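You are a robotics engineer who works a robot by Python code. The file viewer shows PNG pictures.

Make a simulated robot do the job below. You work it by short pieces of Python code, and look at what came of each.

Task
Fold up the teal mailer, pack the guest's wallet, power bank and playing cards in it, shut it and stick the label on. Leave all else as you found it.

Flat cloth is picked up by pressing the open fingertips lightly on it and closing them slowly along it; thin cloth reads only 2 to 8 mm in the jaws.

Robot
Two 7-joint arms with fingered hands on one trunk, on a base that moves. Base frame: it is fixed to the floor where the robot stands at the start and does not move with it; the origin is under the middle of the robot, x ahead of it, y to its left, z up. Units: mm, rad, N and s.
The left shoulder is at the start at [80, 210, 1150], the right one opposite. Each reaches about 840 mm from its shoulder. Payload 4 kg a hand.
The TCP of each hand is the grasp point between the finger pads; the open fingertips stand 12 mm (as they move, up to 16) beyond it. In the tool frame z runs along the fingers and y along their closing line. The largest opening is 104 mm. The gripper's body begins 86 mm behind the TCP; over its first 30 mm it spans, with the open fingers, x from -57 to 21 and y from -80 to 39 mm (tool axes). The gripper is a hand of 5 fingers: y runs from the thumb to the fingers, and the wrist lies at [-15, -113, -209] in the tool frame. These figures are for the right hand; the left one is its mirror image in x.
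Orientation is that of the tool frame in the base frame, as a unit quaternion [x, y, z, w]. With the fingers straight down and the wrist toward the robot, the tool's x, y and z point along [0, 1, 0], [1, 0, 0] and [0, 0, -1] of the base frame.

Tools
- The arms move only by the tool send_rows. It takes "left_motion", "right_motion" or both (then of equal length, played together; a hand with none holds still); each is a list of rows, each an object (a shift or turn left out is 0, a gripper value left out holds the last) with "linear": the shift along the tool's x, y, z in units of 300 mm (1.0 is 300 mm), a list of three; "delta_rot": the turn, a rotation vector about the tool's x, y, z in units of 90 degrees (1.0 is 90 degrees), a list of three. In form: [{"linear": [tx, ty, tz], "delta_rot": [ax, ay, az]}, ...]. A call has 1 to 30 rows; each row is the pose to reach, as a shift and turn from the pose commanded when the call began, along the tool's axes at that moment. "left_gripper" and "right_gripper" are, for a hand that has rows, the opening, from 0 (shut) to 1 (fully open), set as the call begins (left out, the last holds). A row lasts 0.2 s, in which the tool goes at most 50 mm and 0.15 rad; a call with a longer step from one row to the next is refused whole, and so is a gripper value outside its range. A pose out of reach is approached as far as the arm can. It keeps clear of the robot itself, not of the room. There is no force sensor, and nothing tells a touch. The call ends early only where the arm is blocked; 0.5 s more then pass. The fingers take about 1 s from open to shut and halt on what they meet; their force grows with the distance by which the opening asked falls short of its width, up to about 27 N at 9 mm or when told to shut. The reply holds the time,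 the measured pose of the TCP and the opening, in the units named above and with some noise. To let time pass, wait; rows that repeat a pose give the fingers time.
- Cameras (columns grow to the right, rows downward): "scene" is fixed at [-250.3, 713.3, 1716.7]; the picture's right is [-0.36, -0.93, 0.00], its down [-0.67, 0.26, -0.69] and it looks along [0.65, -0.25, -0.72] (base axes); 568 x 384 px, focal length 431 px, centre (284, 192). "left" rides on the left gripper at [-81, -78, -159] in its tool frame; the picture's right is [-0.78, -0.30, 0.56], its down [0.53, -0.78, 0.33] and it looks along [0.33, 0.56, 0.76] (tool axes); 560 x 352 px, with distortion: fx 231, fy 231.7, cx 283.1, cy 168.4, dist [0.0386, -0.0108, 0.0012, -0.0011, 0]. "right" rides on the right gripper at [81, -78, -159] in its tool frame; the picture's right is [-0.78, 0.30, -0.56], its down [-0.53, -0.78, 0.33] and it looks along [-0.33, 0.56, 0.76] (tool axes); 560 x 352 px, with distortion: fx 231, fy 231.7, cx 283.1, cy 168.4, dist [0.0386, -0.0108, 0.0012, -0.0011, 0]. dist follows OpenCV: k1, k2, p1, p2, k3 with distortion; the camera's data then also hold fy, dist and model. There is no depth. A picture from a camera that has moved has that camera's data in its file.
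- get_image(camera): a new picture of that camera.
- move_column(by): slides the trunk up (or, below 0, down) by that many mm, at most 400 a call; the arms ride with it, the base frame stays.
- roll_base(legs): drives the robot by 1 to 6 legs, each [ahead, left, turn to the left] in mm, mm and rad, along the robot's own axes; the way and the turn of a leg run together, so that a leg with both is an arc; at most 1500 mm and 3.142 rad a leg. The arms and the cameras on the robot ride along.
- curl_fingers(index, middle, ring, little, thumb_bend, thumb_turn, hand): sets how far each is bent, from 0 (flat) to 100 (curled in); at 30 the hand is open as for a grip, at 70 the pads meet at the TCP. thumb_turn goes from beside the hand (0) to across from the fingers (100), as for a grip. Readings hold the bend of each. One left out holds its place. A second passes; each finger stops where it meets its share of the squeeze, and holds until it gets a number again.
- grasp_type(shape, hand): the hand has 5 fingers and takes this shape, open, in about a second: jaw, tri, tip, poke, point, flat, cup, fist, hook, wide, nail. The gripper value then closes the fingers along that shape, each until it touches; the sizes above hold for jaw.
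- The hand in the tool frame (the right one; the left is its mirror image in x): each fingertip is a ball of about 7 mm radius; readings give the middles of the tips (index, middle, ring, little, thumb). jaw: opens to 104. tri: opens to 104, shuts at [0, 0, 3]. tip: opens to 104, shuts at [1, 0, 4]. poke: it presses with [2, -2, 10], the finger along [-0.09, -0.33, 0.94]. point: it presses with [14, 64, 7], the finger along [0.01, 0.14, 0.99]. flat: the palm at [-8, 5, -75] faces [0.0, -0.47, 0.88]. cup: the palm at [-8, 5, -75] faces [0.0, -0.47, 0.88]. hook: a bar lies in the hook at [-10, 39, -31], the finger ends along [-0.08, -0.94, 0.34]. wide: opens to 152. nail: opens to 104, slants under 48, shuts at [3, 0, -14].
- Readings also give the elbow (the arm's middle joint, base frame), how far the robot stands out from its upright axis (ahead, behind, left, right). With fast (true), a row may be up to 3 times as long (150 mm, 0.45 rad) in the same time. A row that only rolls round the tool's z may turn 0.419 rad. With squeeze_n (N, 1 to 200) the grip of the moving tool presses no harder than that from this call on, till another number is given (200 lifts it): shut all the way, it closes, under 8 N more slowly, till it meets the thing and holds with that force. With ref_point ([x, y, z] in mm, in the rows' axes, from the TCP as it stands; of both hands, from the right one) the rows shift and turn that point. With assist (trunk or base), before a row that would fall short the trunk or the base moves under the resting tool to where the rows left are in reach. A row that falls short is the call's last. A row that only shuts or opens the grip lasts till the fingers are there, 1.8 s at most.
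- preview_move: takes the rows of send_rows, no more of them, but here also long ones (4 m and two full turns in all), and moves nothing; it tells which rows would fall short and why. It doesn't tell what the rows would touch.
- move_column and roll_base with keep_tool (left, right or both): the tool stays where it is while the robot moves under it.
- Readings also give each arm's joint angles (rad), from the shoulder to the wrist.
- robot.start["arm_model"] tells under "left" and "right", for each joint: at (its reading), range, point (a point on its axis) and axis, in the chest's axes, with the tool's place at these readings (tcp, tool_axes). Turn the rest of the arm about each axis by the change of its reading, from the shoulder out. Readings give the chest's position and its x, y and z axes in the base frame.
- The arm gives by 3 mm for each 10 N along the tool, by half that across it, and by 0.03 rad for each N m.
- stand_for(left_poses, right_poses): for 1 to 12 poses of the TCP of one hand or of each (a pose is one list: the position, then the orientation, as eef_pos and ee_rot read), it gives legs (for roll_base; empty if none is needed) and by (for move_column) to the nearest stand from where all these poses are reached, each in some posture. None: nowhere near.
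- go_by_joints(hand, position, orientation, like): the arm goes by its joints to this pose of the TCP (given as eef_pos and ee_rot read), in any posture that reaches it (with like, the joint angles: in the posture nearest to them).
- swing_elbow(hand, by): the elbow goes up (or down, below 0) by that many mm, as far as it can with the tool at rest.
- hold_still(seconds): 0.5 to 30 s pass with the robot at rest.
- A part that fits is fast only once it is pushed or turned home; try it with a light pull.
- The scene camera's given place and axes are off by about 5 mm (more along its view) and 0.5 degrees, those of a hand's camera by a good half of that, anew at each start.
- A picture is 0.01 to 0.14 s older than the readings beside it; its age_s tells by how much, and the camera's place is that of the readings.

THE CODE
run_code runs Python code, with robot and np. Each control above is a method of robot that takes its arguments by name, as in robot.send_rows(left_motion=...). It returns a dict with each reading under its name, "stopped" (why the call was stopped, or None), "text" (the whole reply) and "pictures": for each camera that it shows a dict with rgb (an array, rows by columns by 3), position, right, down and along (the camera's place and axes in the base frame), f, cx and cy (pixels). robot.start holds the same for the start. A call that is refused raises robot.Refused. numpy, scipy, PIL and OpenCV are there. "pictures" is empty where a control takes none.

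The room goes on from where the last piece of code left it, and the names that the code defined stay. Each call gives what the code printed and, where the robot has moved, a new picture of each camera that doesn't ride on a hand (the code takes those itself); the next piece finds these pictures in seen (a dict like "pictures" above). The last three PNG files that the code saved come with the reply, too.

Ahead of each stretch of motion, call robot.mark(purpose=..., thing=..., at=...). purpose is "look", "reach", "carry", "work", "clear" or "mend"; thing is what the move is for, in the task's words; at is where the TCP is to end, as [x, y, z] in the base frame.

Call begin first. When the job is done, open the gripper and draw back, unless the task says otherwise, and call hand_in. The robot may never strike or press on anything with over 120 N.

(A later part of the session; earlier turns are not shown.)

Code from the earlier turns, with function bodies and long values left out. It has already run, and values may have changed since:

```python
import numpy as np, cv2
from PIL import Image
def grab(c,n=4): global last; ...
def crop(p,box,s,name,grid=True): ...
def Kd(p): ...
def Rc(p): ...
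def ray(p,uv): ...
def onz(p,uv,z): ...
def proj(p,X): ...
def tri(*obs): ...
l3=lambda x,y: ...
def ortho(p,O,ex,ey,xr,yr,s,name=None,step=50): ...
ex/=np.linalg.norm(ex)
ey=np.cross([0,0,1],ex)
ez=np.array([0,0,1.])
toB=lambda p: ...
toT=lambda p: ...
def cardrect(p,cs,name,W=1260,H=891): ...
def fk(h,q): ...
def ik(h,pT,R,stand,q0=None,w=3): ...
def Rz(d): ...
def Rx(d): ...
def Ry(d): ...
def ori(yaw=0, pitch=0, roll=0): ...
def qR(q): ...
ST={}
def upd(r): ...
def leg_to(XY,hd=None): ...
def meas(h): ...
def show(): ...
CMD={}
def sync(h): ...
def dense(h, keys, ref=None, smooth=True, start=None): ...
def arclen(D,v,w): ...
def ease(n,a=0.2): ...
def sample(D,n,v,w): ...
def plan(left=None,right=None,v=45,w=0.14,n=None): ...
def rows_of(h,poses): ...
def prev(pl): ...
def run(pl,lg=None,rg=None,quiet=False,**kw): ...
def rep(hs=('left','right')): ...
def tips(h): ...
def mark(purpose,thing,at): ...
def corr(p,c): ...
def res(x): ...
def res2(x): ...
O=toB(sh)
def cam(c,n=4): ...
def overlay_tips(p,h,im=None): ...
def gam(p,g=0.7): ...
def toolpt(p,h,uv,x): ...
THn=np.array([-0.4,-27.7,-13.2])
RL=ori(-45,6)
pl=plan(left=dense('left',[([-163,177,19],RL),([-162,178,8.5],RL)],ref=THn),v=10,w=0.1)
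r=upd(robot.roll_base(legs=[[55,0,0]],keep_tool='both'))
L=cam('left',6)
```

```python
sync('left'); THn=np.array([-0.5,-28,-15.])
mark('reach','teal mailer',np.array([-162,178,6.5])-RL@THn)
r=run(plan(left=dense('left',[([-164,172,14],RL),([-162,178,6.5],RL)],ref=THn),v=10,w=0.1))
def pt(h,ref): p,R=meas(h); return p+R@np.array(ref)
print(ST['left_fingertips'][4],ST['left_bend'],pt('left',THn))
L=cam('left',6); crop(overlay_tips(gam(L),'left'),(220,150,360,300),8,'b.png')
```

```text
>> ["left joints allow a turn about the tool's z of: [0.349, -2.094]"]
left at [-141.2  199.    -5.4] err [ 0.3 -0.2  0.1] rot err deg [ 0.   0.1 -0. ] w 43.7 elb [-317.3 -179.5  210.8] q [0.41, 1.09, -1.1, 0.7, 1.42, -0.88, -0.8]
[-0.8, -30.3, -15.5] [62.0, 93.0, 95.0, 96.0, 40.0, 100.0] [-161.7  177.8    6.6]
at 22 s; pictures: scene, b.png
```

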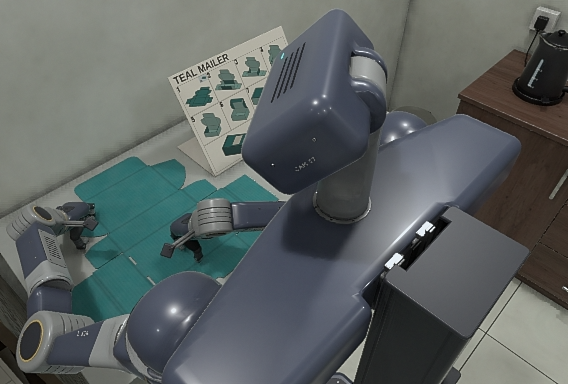

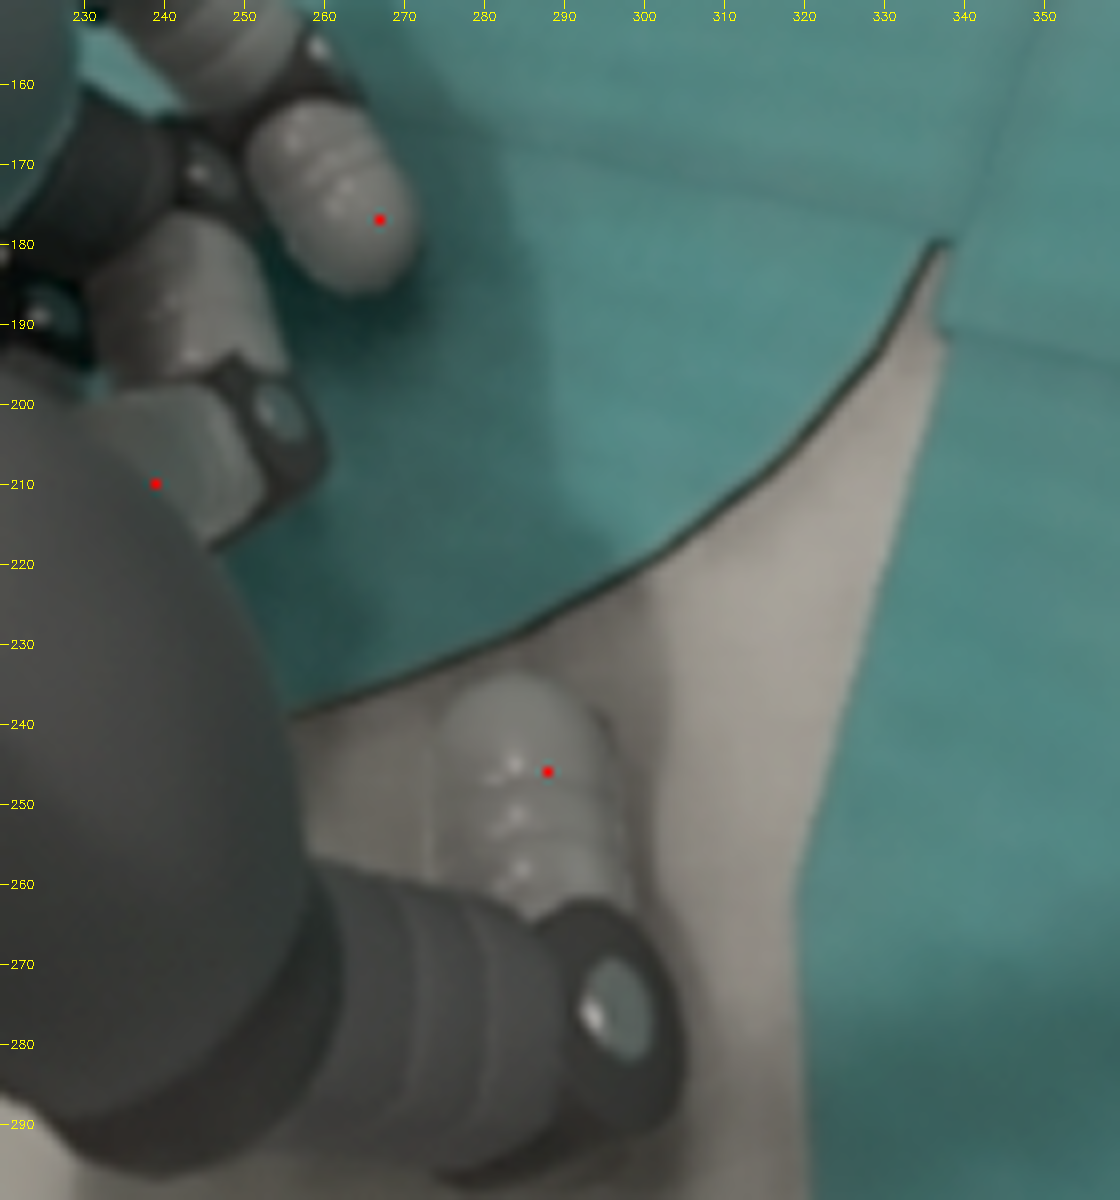

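```python
r=run(plan(left=dense('left',[([-162,178,3.3],RL)],ref=THn),v=3,w=0.1))
print(ST['left_fingertips'][4],ST['left_bend'],pt('left',THn))
L=cam('left',6); crop(overlay_tips(gam(L),'left'),(220,150,360,300),8,'b.png')
```

```text
>> ["left joints allow a turn about the tool's z of: [0.349, -2.094]"]
left at [-140.6  198.8   -4.8] err [ 1.  -0.4  3.9] rot err deg [ 0.1  0.1 -0. ] w 43.7 elb [-321.8 -180.3  208.9] q [0.41, 1.08, -1.1, 0.7, 1.42, -0.88, -0.8]
[-0.5, -29.3, -15.4] [62.0, 93.0, 95.0, 96.0, 41.0, 100.0] [-161.   177.6    7.2]
at 23 s; pictures: scene, b.png
```

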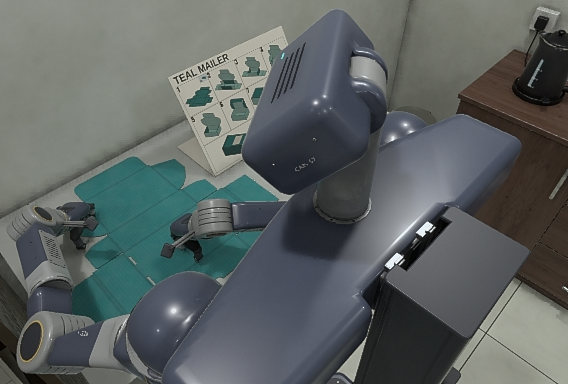

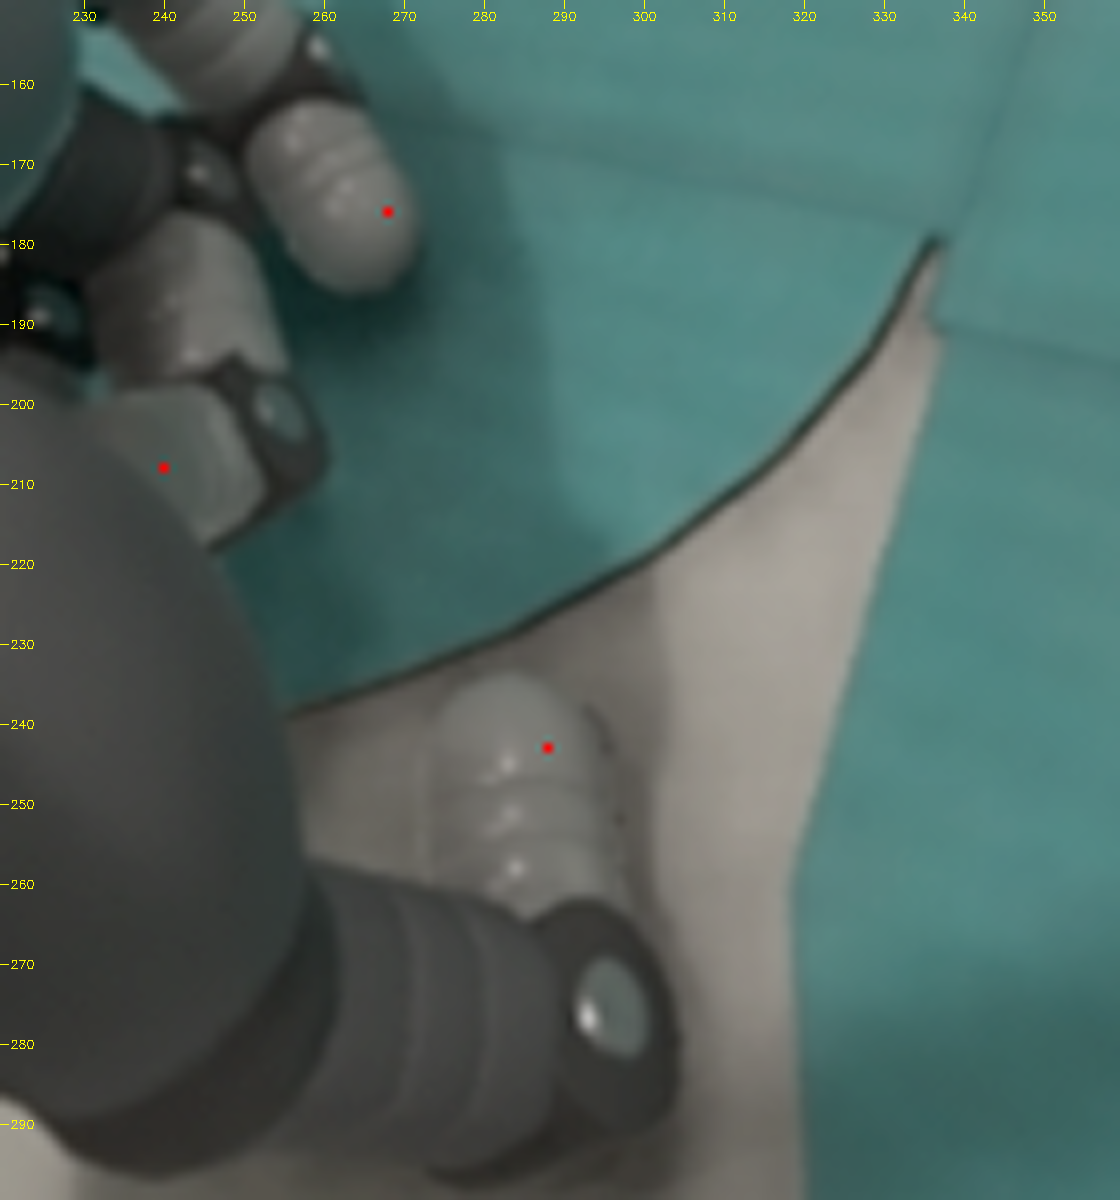

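```python
mark('work','teal mailer',np.array([-150.7,189.3,5])-RL@THn)
r=run(plan(left=dense('left',[([-160,180,5],RL),([-150.7,189.3,5],RL)],ref=THn),v=5,w=0.1))
print(ST['left_fingertips'][4],ST['left_bend'],pt('left',THn))
L=cam('left',6); crop(gam(L),(220,150,360,300),8,'b.png')
```

```text
>> ["left joints allow a turn about the tool's z of: [0.349, -1.92]"]
left at [-130.9  209.7   -5.2] err [-0.7 -0.8  1.8] rot err deg [-0.1  0.3 -0. ] w 43.6 elb [-306.  -168.7  213.2] q [0.34, 1.11, -1.07, 0.62, 1.44, -0.87, -0.82]
[-1.5, -29.4, -14.9] [62.0, 93.0, 95.0, 96.0, 41.0, 100.0] [-151.3  188.6    7. ]
at 24 s; pictures: scene, b.png
```

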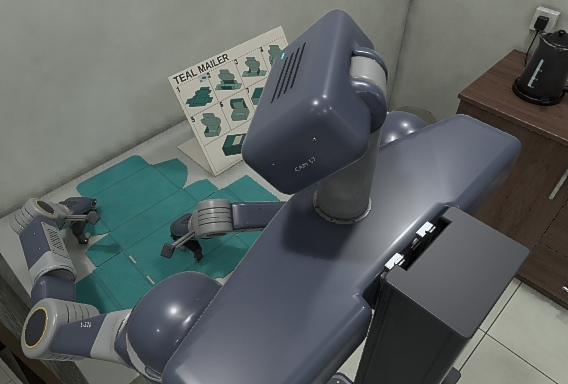

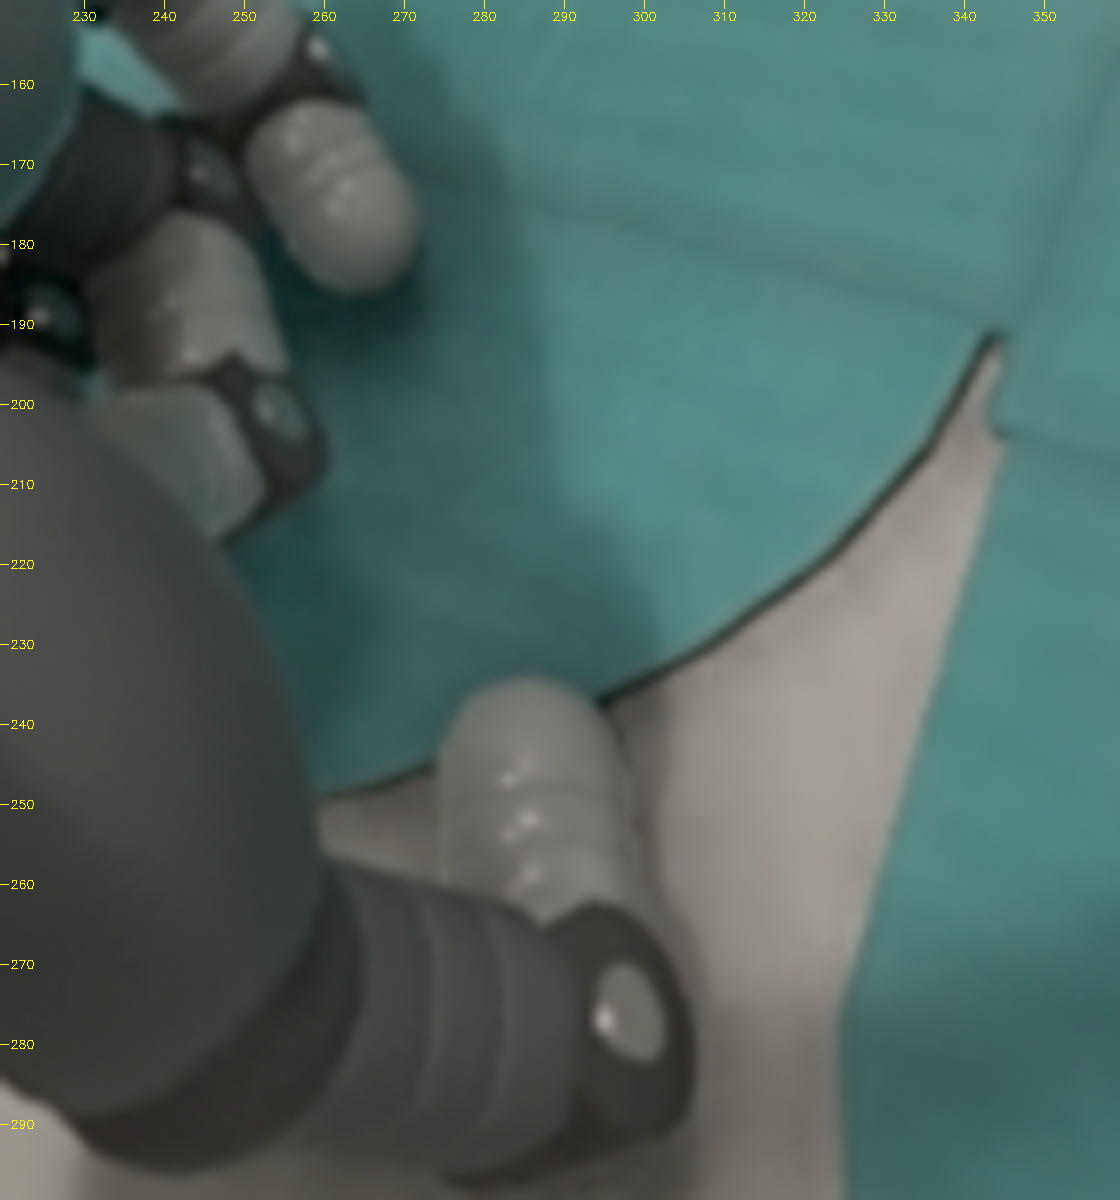

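```python
ortho(gam(L),O+1*ez,ex,ey,(-220,-80),(120,260),8,'a.png',10)
R=cam('right',6); ortho(R,O+2*ez,ex,ey,(-250,250),(-200,400),2.5,'c.png')
S=cam('scene',6); ortho(S,O+1.7*ez,ex,ey,(-350,300),(-200,420),2,'b.png')
```

```text
at 24 s; pictures: a.png, c.png, b.png
```

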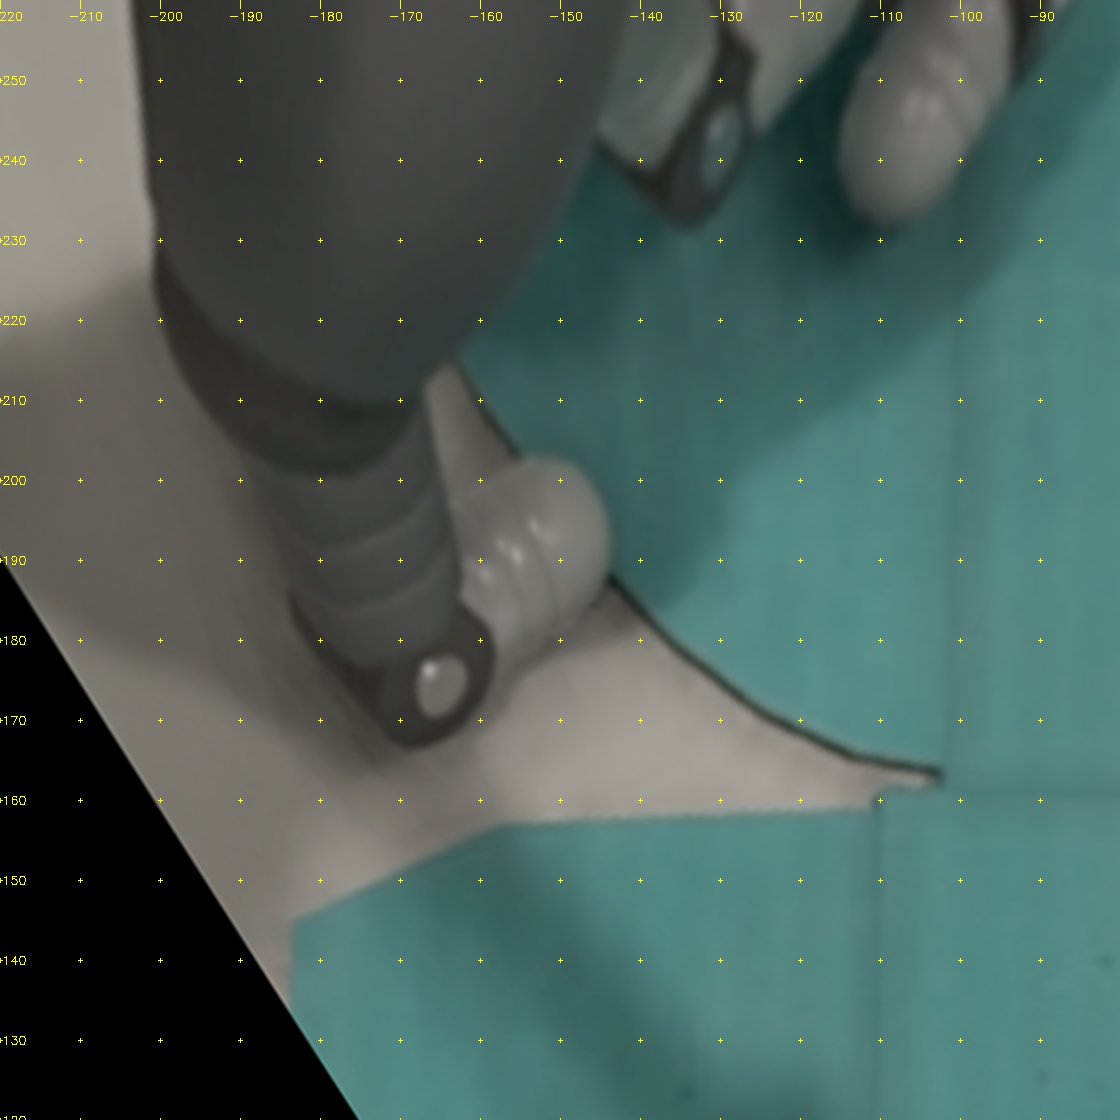

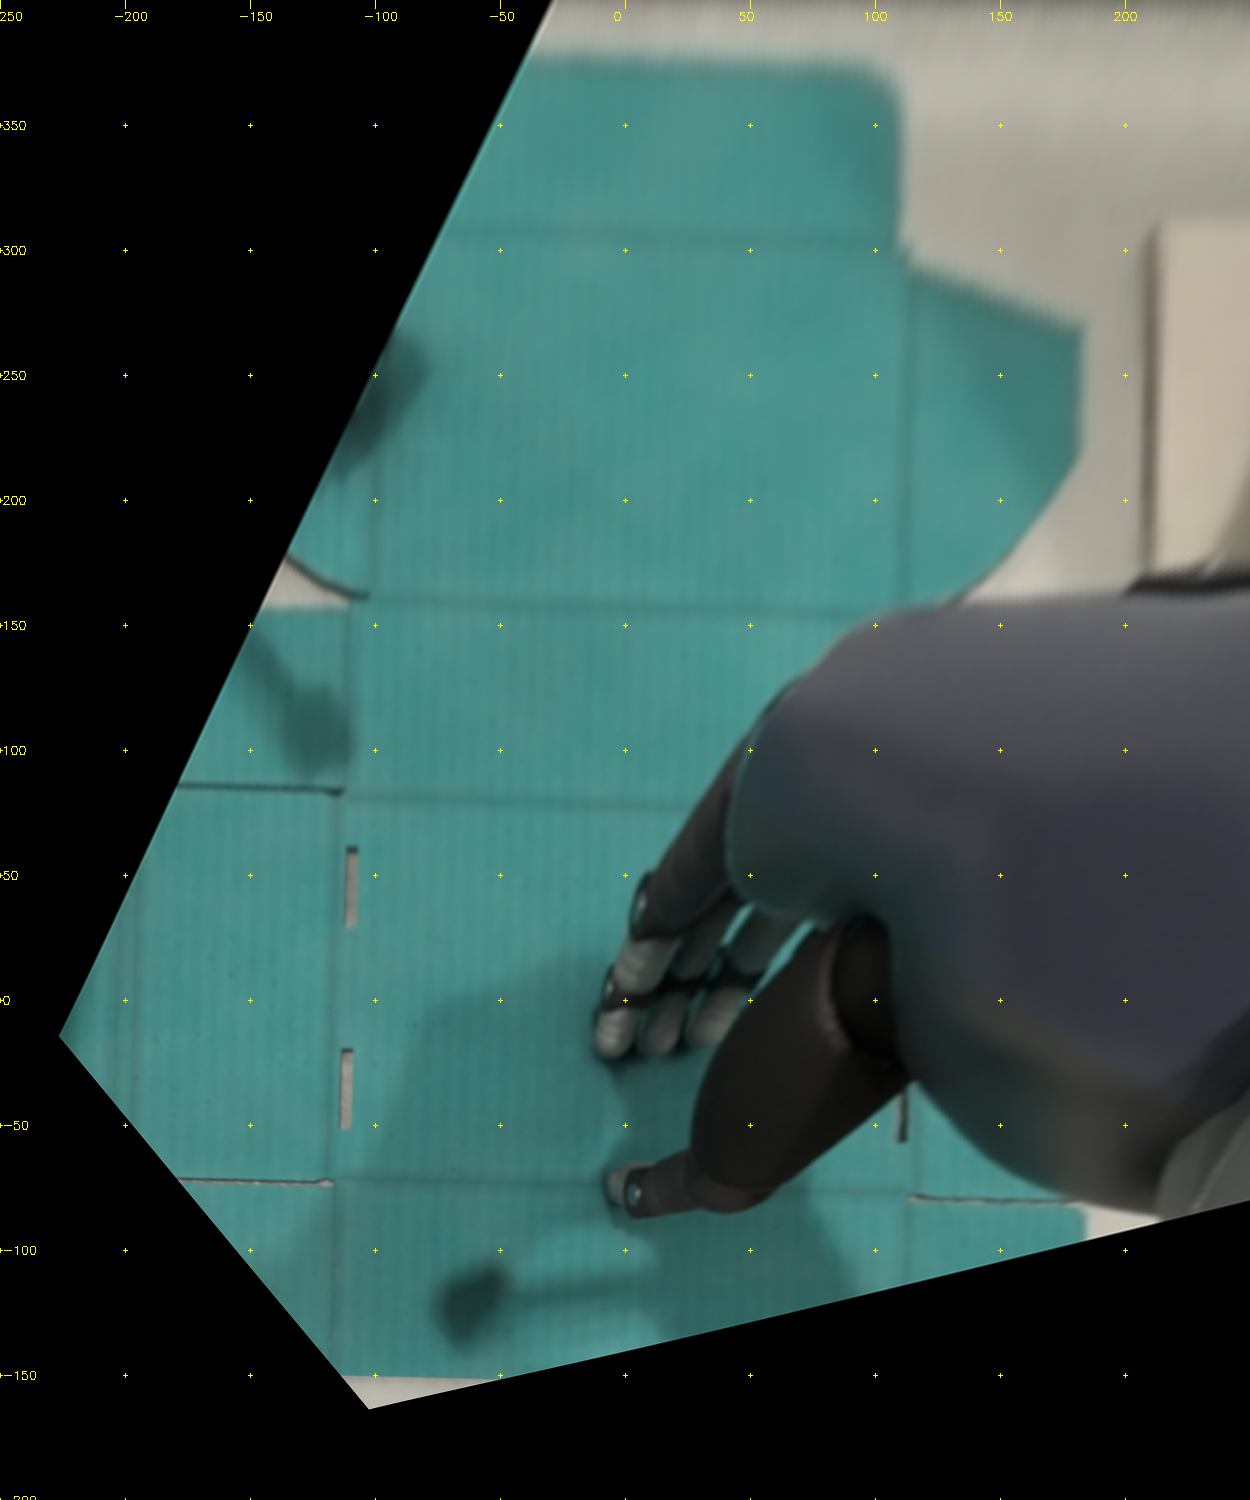

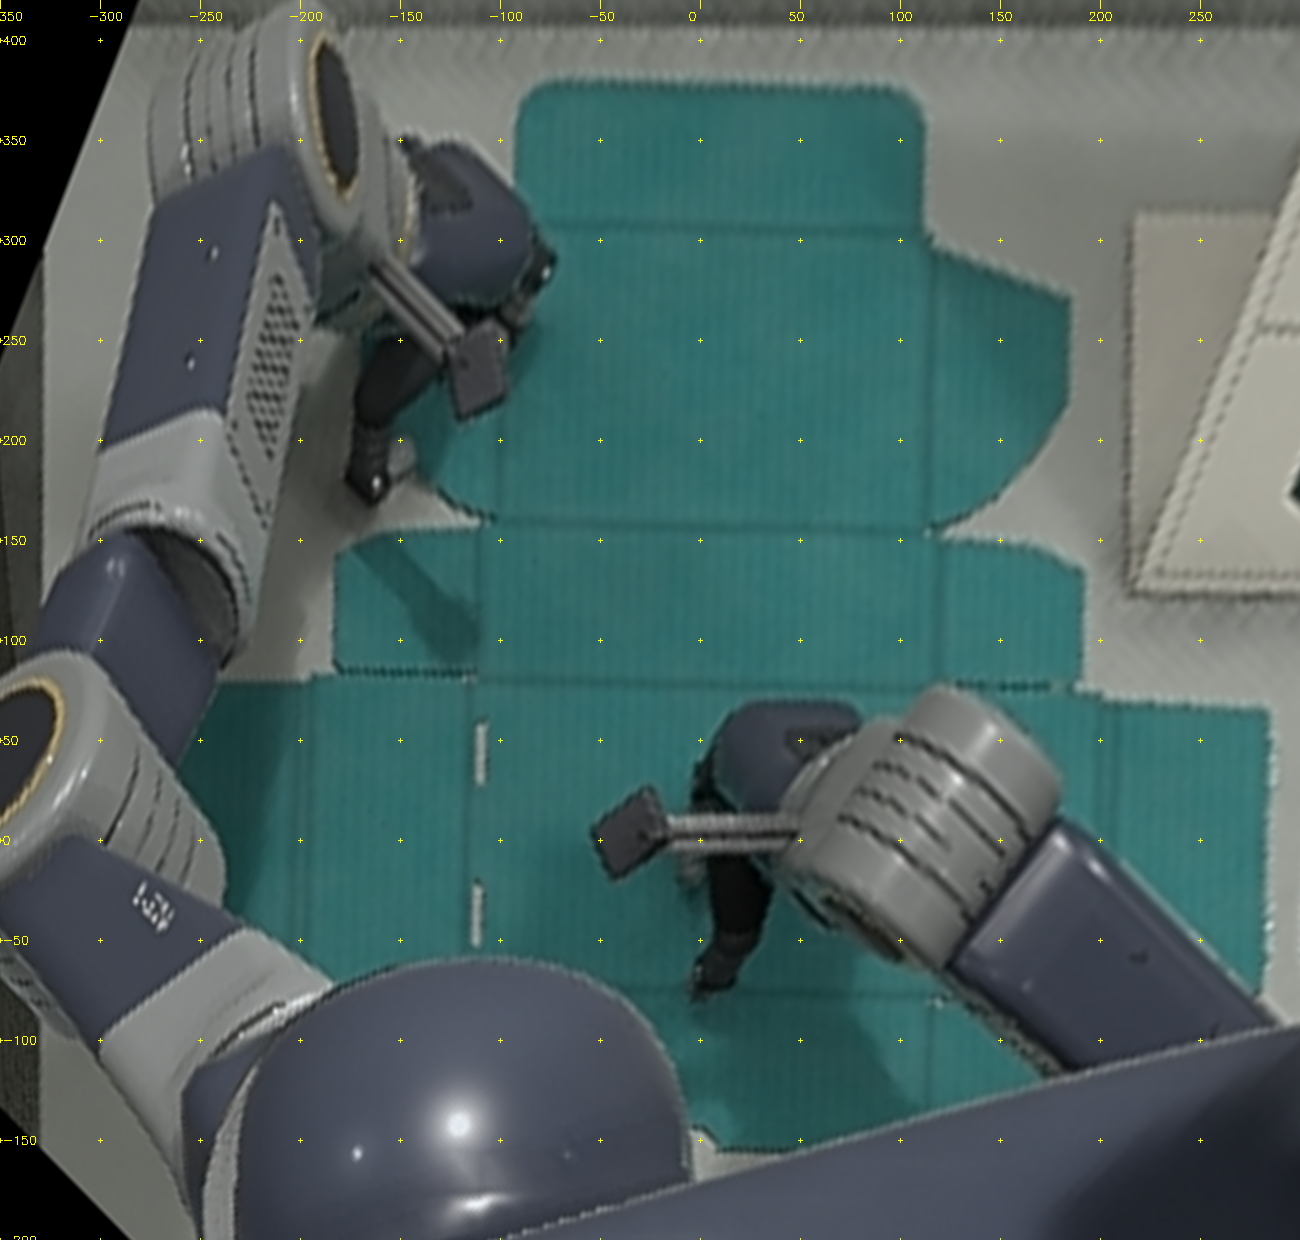

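```python
p0=np.array([-150.7,189.3,7]); hd=np.array([.707,.707,0])
def fl(phi,pre): a=np.radians(phi); return p0+[47*(1-np.cos(a)),0,47*np.sin(a)]+hd*pre
mark('work','teal mailer',fl(22,2.5)-RL@THn)
r=run(plan(left=dense('left',[(fl(2,.8),RL),(fl(8,1.6),RL),(fl(15,2.2),RL),(fl(22,2.5),RL)],ref=THn),v=5,w=0.1))
print(ST['left_fingertips'][4],ST['left_bend'],pt('left',THn))
L=cam('left',6); crop(gam(L),(200,130,400,320),6,'b.png')
```

```text
>> ["left joints allow a turn about the tool's z of: [0.349, -1.92]"]
left at [-124.1  213.6   12.7] err [0.9 1.4 0.1] rot err deg [-0.   0.2 -0. ] w 43.7 elb [-308.2 -162.7  221.8] q [0.34, 1.13, -1.08, 0.65, 1.42, -0.89, -0.77]
[-1.1, -30.5, -15.2] [62.0, 93.0, 95.0, 96.0, 40.0, 100.0] [-144.5  192.5   24.8]
at 26 s; pictures: scene, b.png
```

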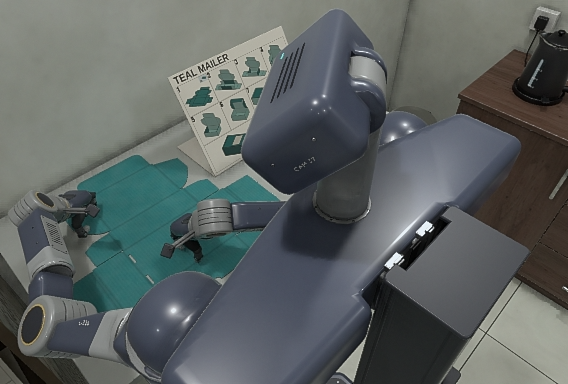

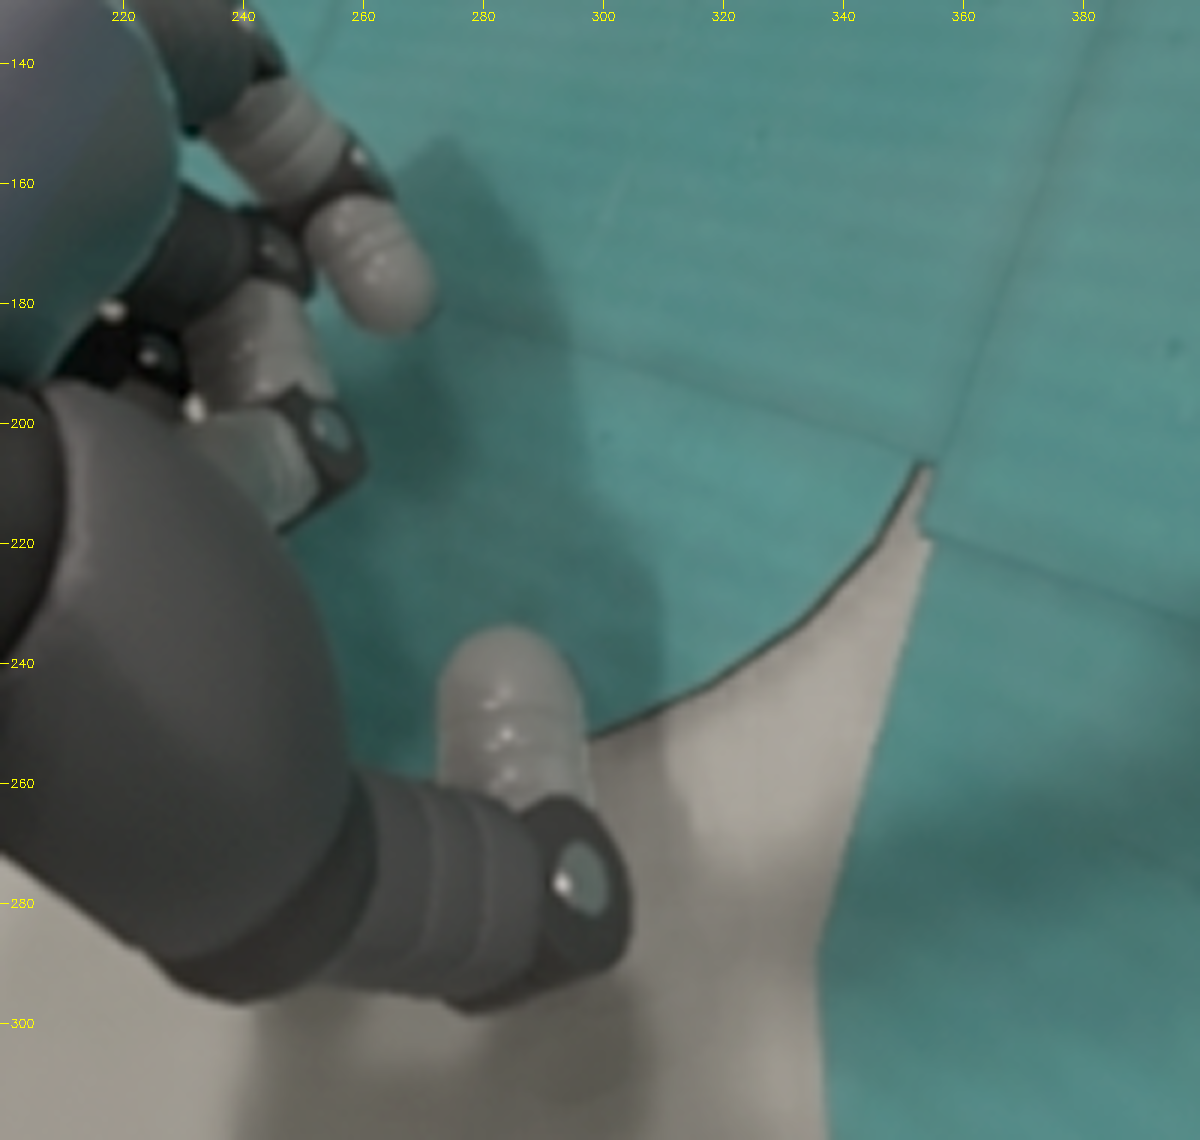

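```python
IXL=np.array([-1.5,28,-15.]); IXR=np.array([6.2,27.5,4.2])
RLp=ori(-8,-5); RRp=ori(0,-6)
pl=plan(left=dense('left',[([-190,150,40],ori(-28,0)),([-236,92,22],RLp),([-237,89,6],RLp)],ref=IXL),
        right=dense('right',[([0,-15,30],ori(0,0)),([130,40,45],ori(0,-3)),([228,80,24],RRp),([230,80,7],RRp)],ref=IXR),v=35)
prev(pl)
mark('reach','teal mailer',pl['right'][-1][0])
r=run(pl)
print(tips('left')[[0,4]],pt('left',IXL)); print(tips('right'))
L=cam('left',4); R=cam('right',4)
a=ortho(gam(L),O+2*ez,ex,ey,(-320,-120),(-20,180),4,None,20); b=ortho(R,O+2*ez,ex,ey,(120,320),(-20,180),4,None,20); Image.fromarray(np.hstack([a,b])).save('a.png')
```

```text
preview 10 rows: every row is in reach
left fingertips at the last pose, as now bent (base frame): [[445.0, 973.0, 847.0], [413.0, 974.0, 883.0], [406.0, 989.0, 891.0], [403.0, 1000.0, 898.0], [388.0, 956.0, 853.0]]
right fingertips at the last pose, as now bent (base frame): [[626.0, 545.0, 852.0], [633.0, 529.0, 852.0], [641.0, 515.0, 855.0], [649.0, 501.0, 867.0], [577.0, 516.0, 859.0]]
  >> ["left joints allow a turn about the tool's z of: [1.92, -2.618]", "right joints allow a turn about the tool's z of: [1.222, -2.443]"]
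left at [-240.8   59.2   -5.5] err [ 1.7 -1.1  1. ] rot err deg [0.1 0.  0.1] w 43.7 elb [-405.  -297.1  175.5] q [0.99, 0.92, -1.41, 1.52, 0.73, -1.13, 0.32]
right at [235.4  51.7  18.7] err [-0.8 -1.4  4.6] rot err deg [0.3 0.3 0.2] w 42.7 elb [ 351.  -298.1  109.9] q [0.77, 0.64, -0.97, 1.62, 0.39, -1.43, 0.3]
[[-236.    89.     6.1]
 [-243.7   30.2   12.3]] [-235.3   87.9    7. ]
[[229.6  79.4  12.6]
 [246.5  79.6  12.4]
 [261.7  80.8  16. ]
 [278.   83.   27.4]
 [235.6  23.1  20.2]]
at 28 s; pictures: scene, a.png
```

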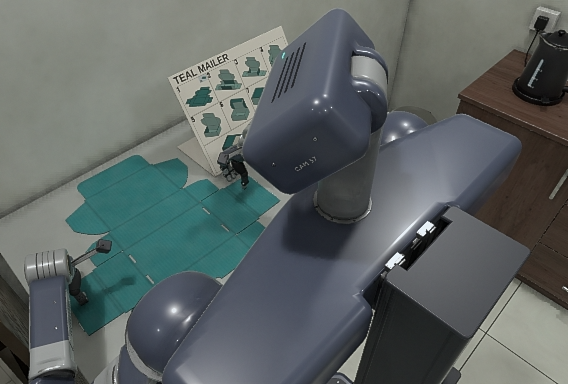

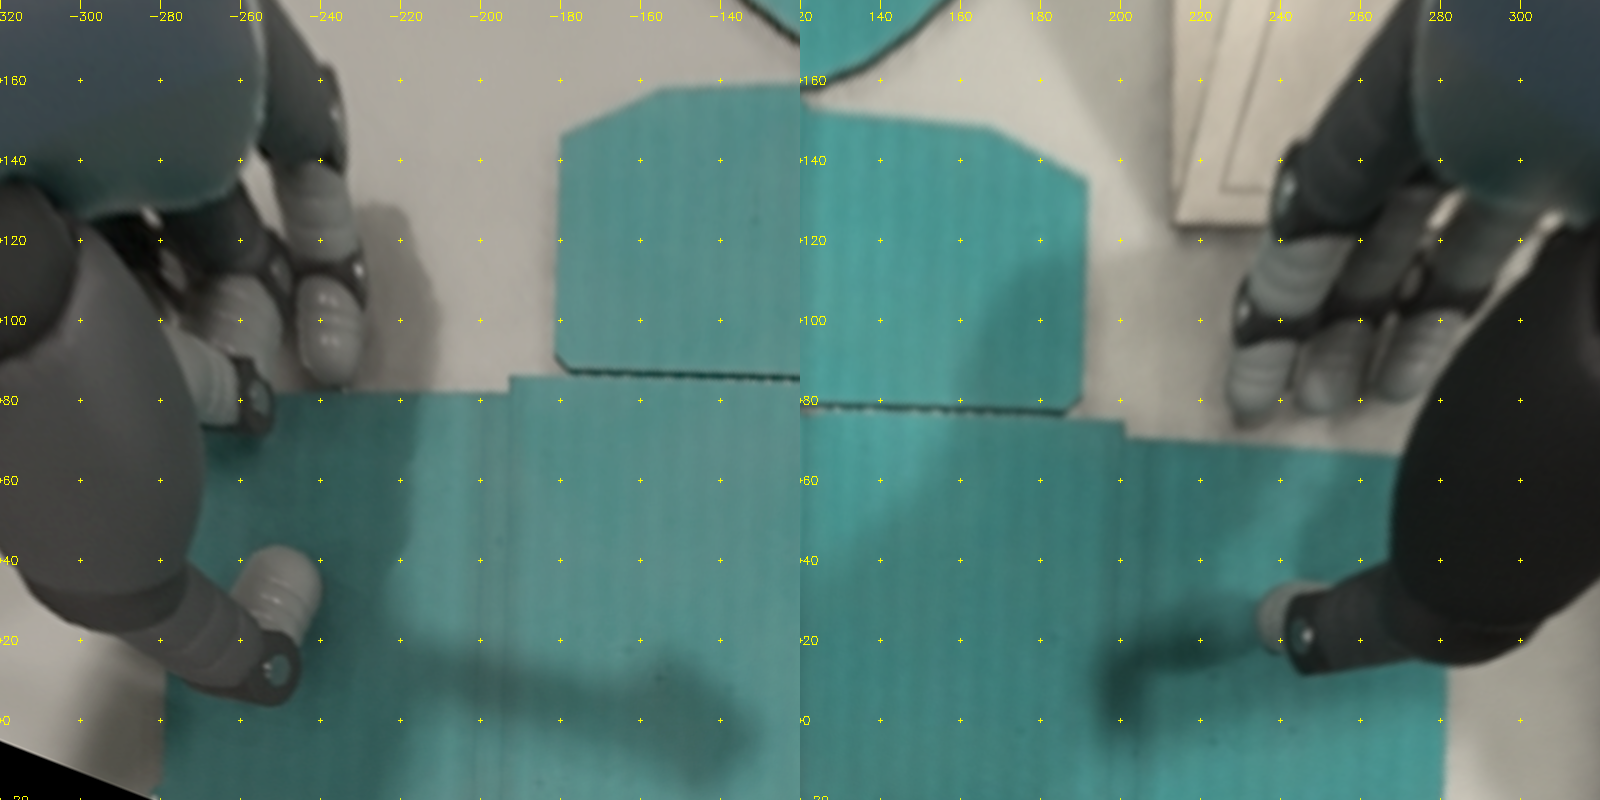

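```python
sync('right')
pr=pt('right',IXR); pL=CMD['left'][0]+CMD['left'][1]@IXL; print(pr,pL)
mark('work','teal mailer',CMD['right'][0]+[0,-40,-5])
pl=plan(left=dense('left',[(pL+[0,-2,0],None),([pL[0],40,pL[2]],None)],ref=IXL),right=dense('right',[([pr[0],76,7.2],None),([pr[0],40,7.2],None)],ref=IXR,smooth=False),v=8)
r=run(pl)
print(tips('left')[[0,4]],pt('left',IXL)); print(tips('right')[:2])
L=cam('left',4); R=cam('right',4)
a=ortho(gam(L),O+2*ez,ex,ey,(-320,-120),(-60,140),4,None,20); b=ortho(R,O+2*ez,ex,ey,(120,320),(-60,140),4,None,20); Image.fromarray(np.hstack([a,b])).save('a.png')
```

```text
[229.1  78.6  11.8] [-237.   89.    6.]
  >> ["left joints allow a turn about the tool's z of: [2.967, -1.396]", "right joints allow a turn about the tool's z of: [1.222, -3.316]"]
left at [-240.8   11.7   -6.1] err [1.7 0.4 0.4] rot err deg [ 0.1  0.  -0. ] w 43.7 elb [-411.7 -343.5  157.5] q [1.16, 0.84, -1.49, 1.7, 0.67, -1.18, 0.33]
right at [235.3  14.5  14.7] err [-0.   1.5  0.6] rot err deg [ 0.3  0.  -0. ] w 42.8 elb [ 341.6 -332.7   92.4] q [0.89, 0.52, -1.03, 1.76, 0.34, -1.47, 0.28]
[[-235.9   41.5    5.5]
 [-243.8  -17.2   11.7]] [-235.3   40.4    6.4]
[[229.5  42.3   8.7]
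 [246.4  42.5   8.5]]
at 30 s; pictures: scene, a.png
```

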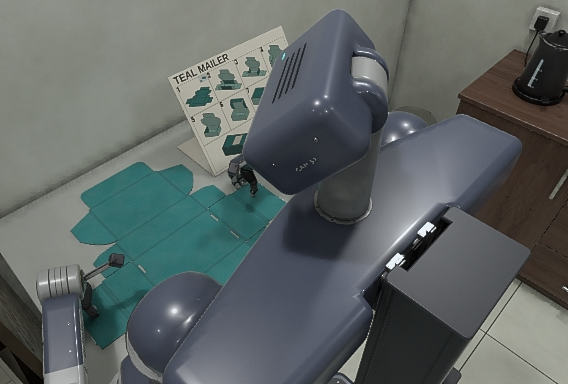

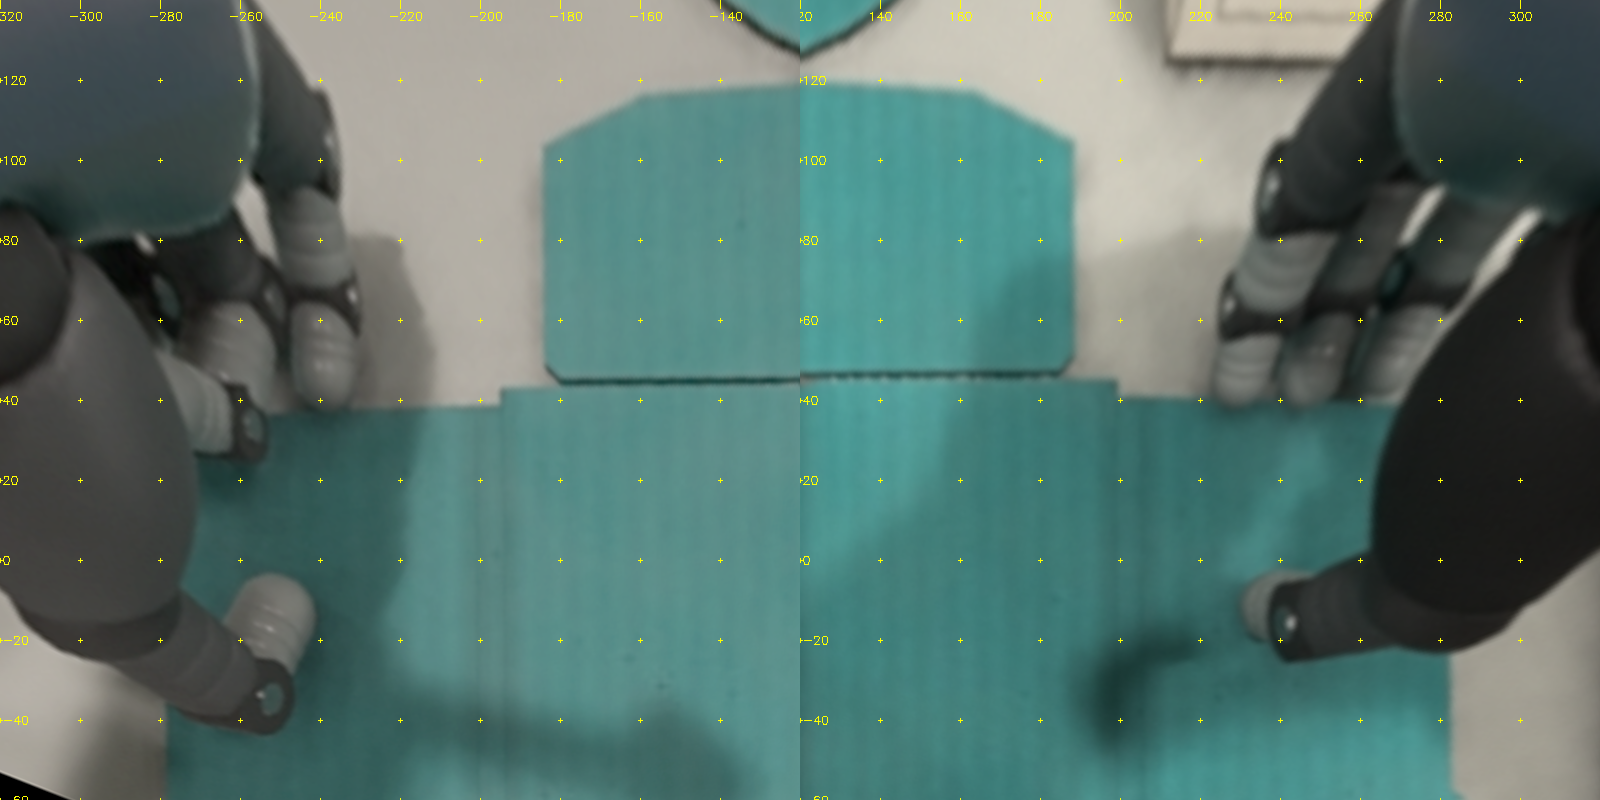

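```python
mark('work','teal mailer',CMD['right'][0]+[0,-130,0])
b0=np.array(ST['robot x, y, heading'])
r=upd(robot.roll_base(legs=[[-130,0,0]])); print(r['stopped'],[l for l in r['text'].split('\n') if l.split(':')[0] not in robot.start])
show(); sync('left'); sync('right')
print(pt('left',IXL),pt('right',IXR))
L=cam('left',4); R=cam('right',4); S=cam('scene',4)
a=ortho(gam(L),O+2*ez,ex,ey,(-330,0),(-340,60),2.5,None,20); b=ortho(R,O+2*ez,ex,ey,(0,330),(-340,60),2.5,None,20); Image.fromarray(np.hstack([a,b])).save('a.png')
ortho(S,O+1.7*ez,ex,ey,(-350,350),(-350,300),2,'b.png')
```

```text
None []
base [  11.7 -617.3] -0.1 chest z 357.5
left [-237.  -116.1   -5.7] w 43.9 elb [-409.2 -468.4  153.7] q [1.162, 0.836, -1.492, 1.705, 0.667, -1.187, 0.332]
right [ 238.2 -115.1   14. ] w 42.1 elb [ 340.1 -464.7   92. ] q [0.887, 0.524, -1.033, 1.761, 0.339, -1.468, 0.281]
[-231.2  -87.4    6.8] [232.2 -88.1   7.2]
at 32 s; pictures: scene, a.png, b.png
```

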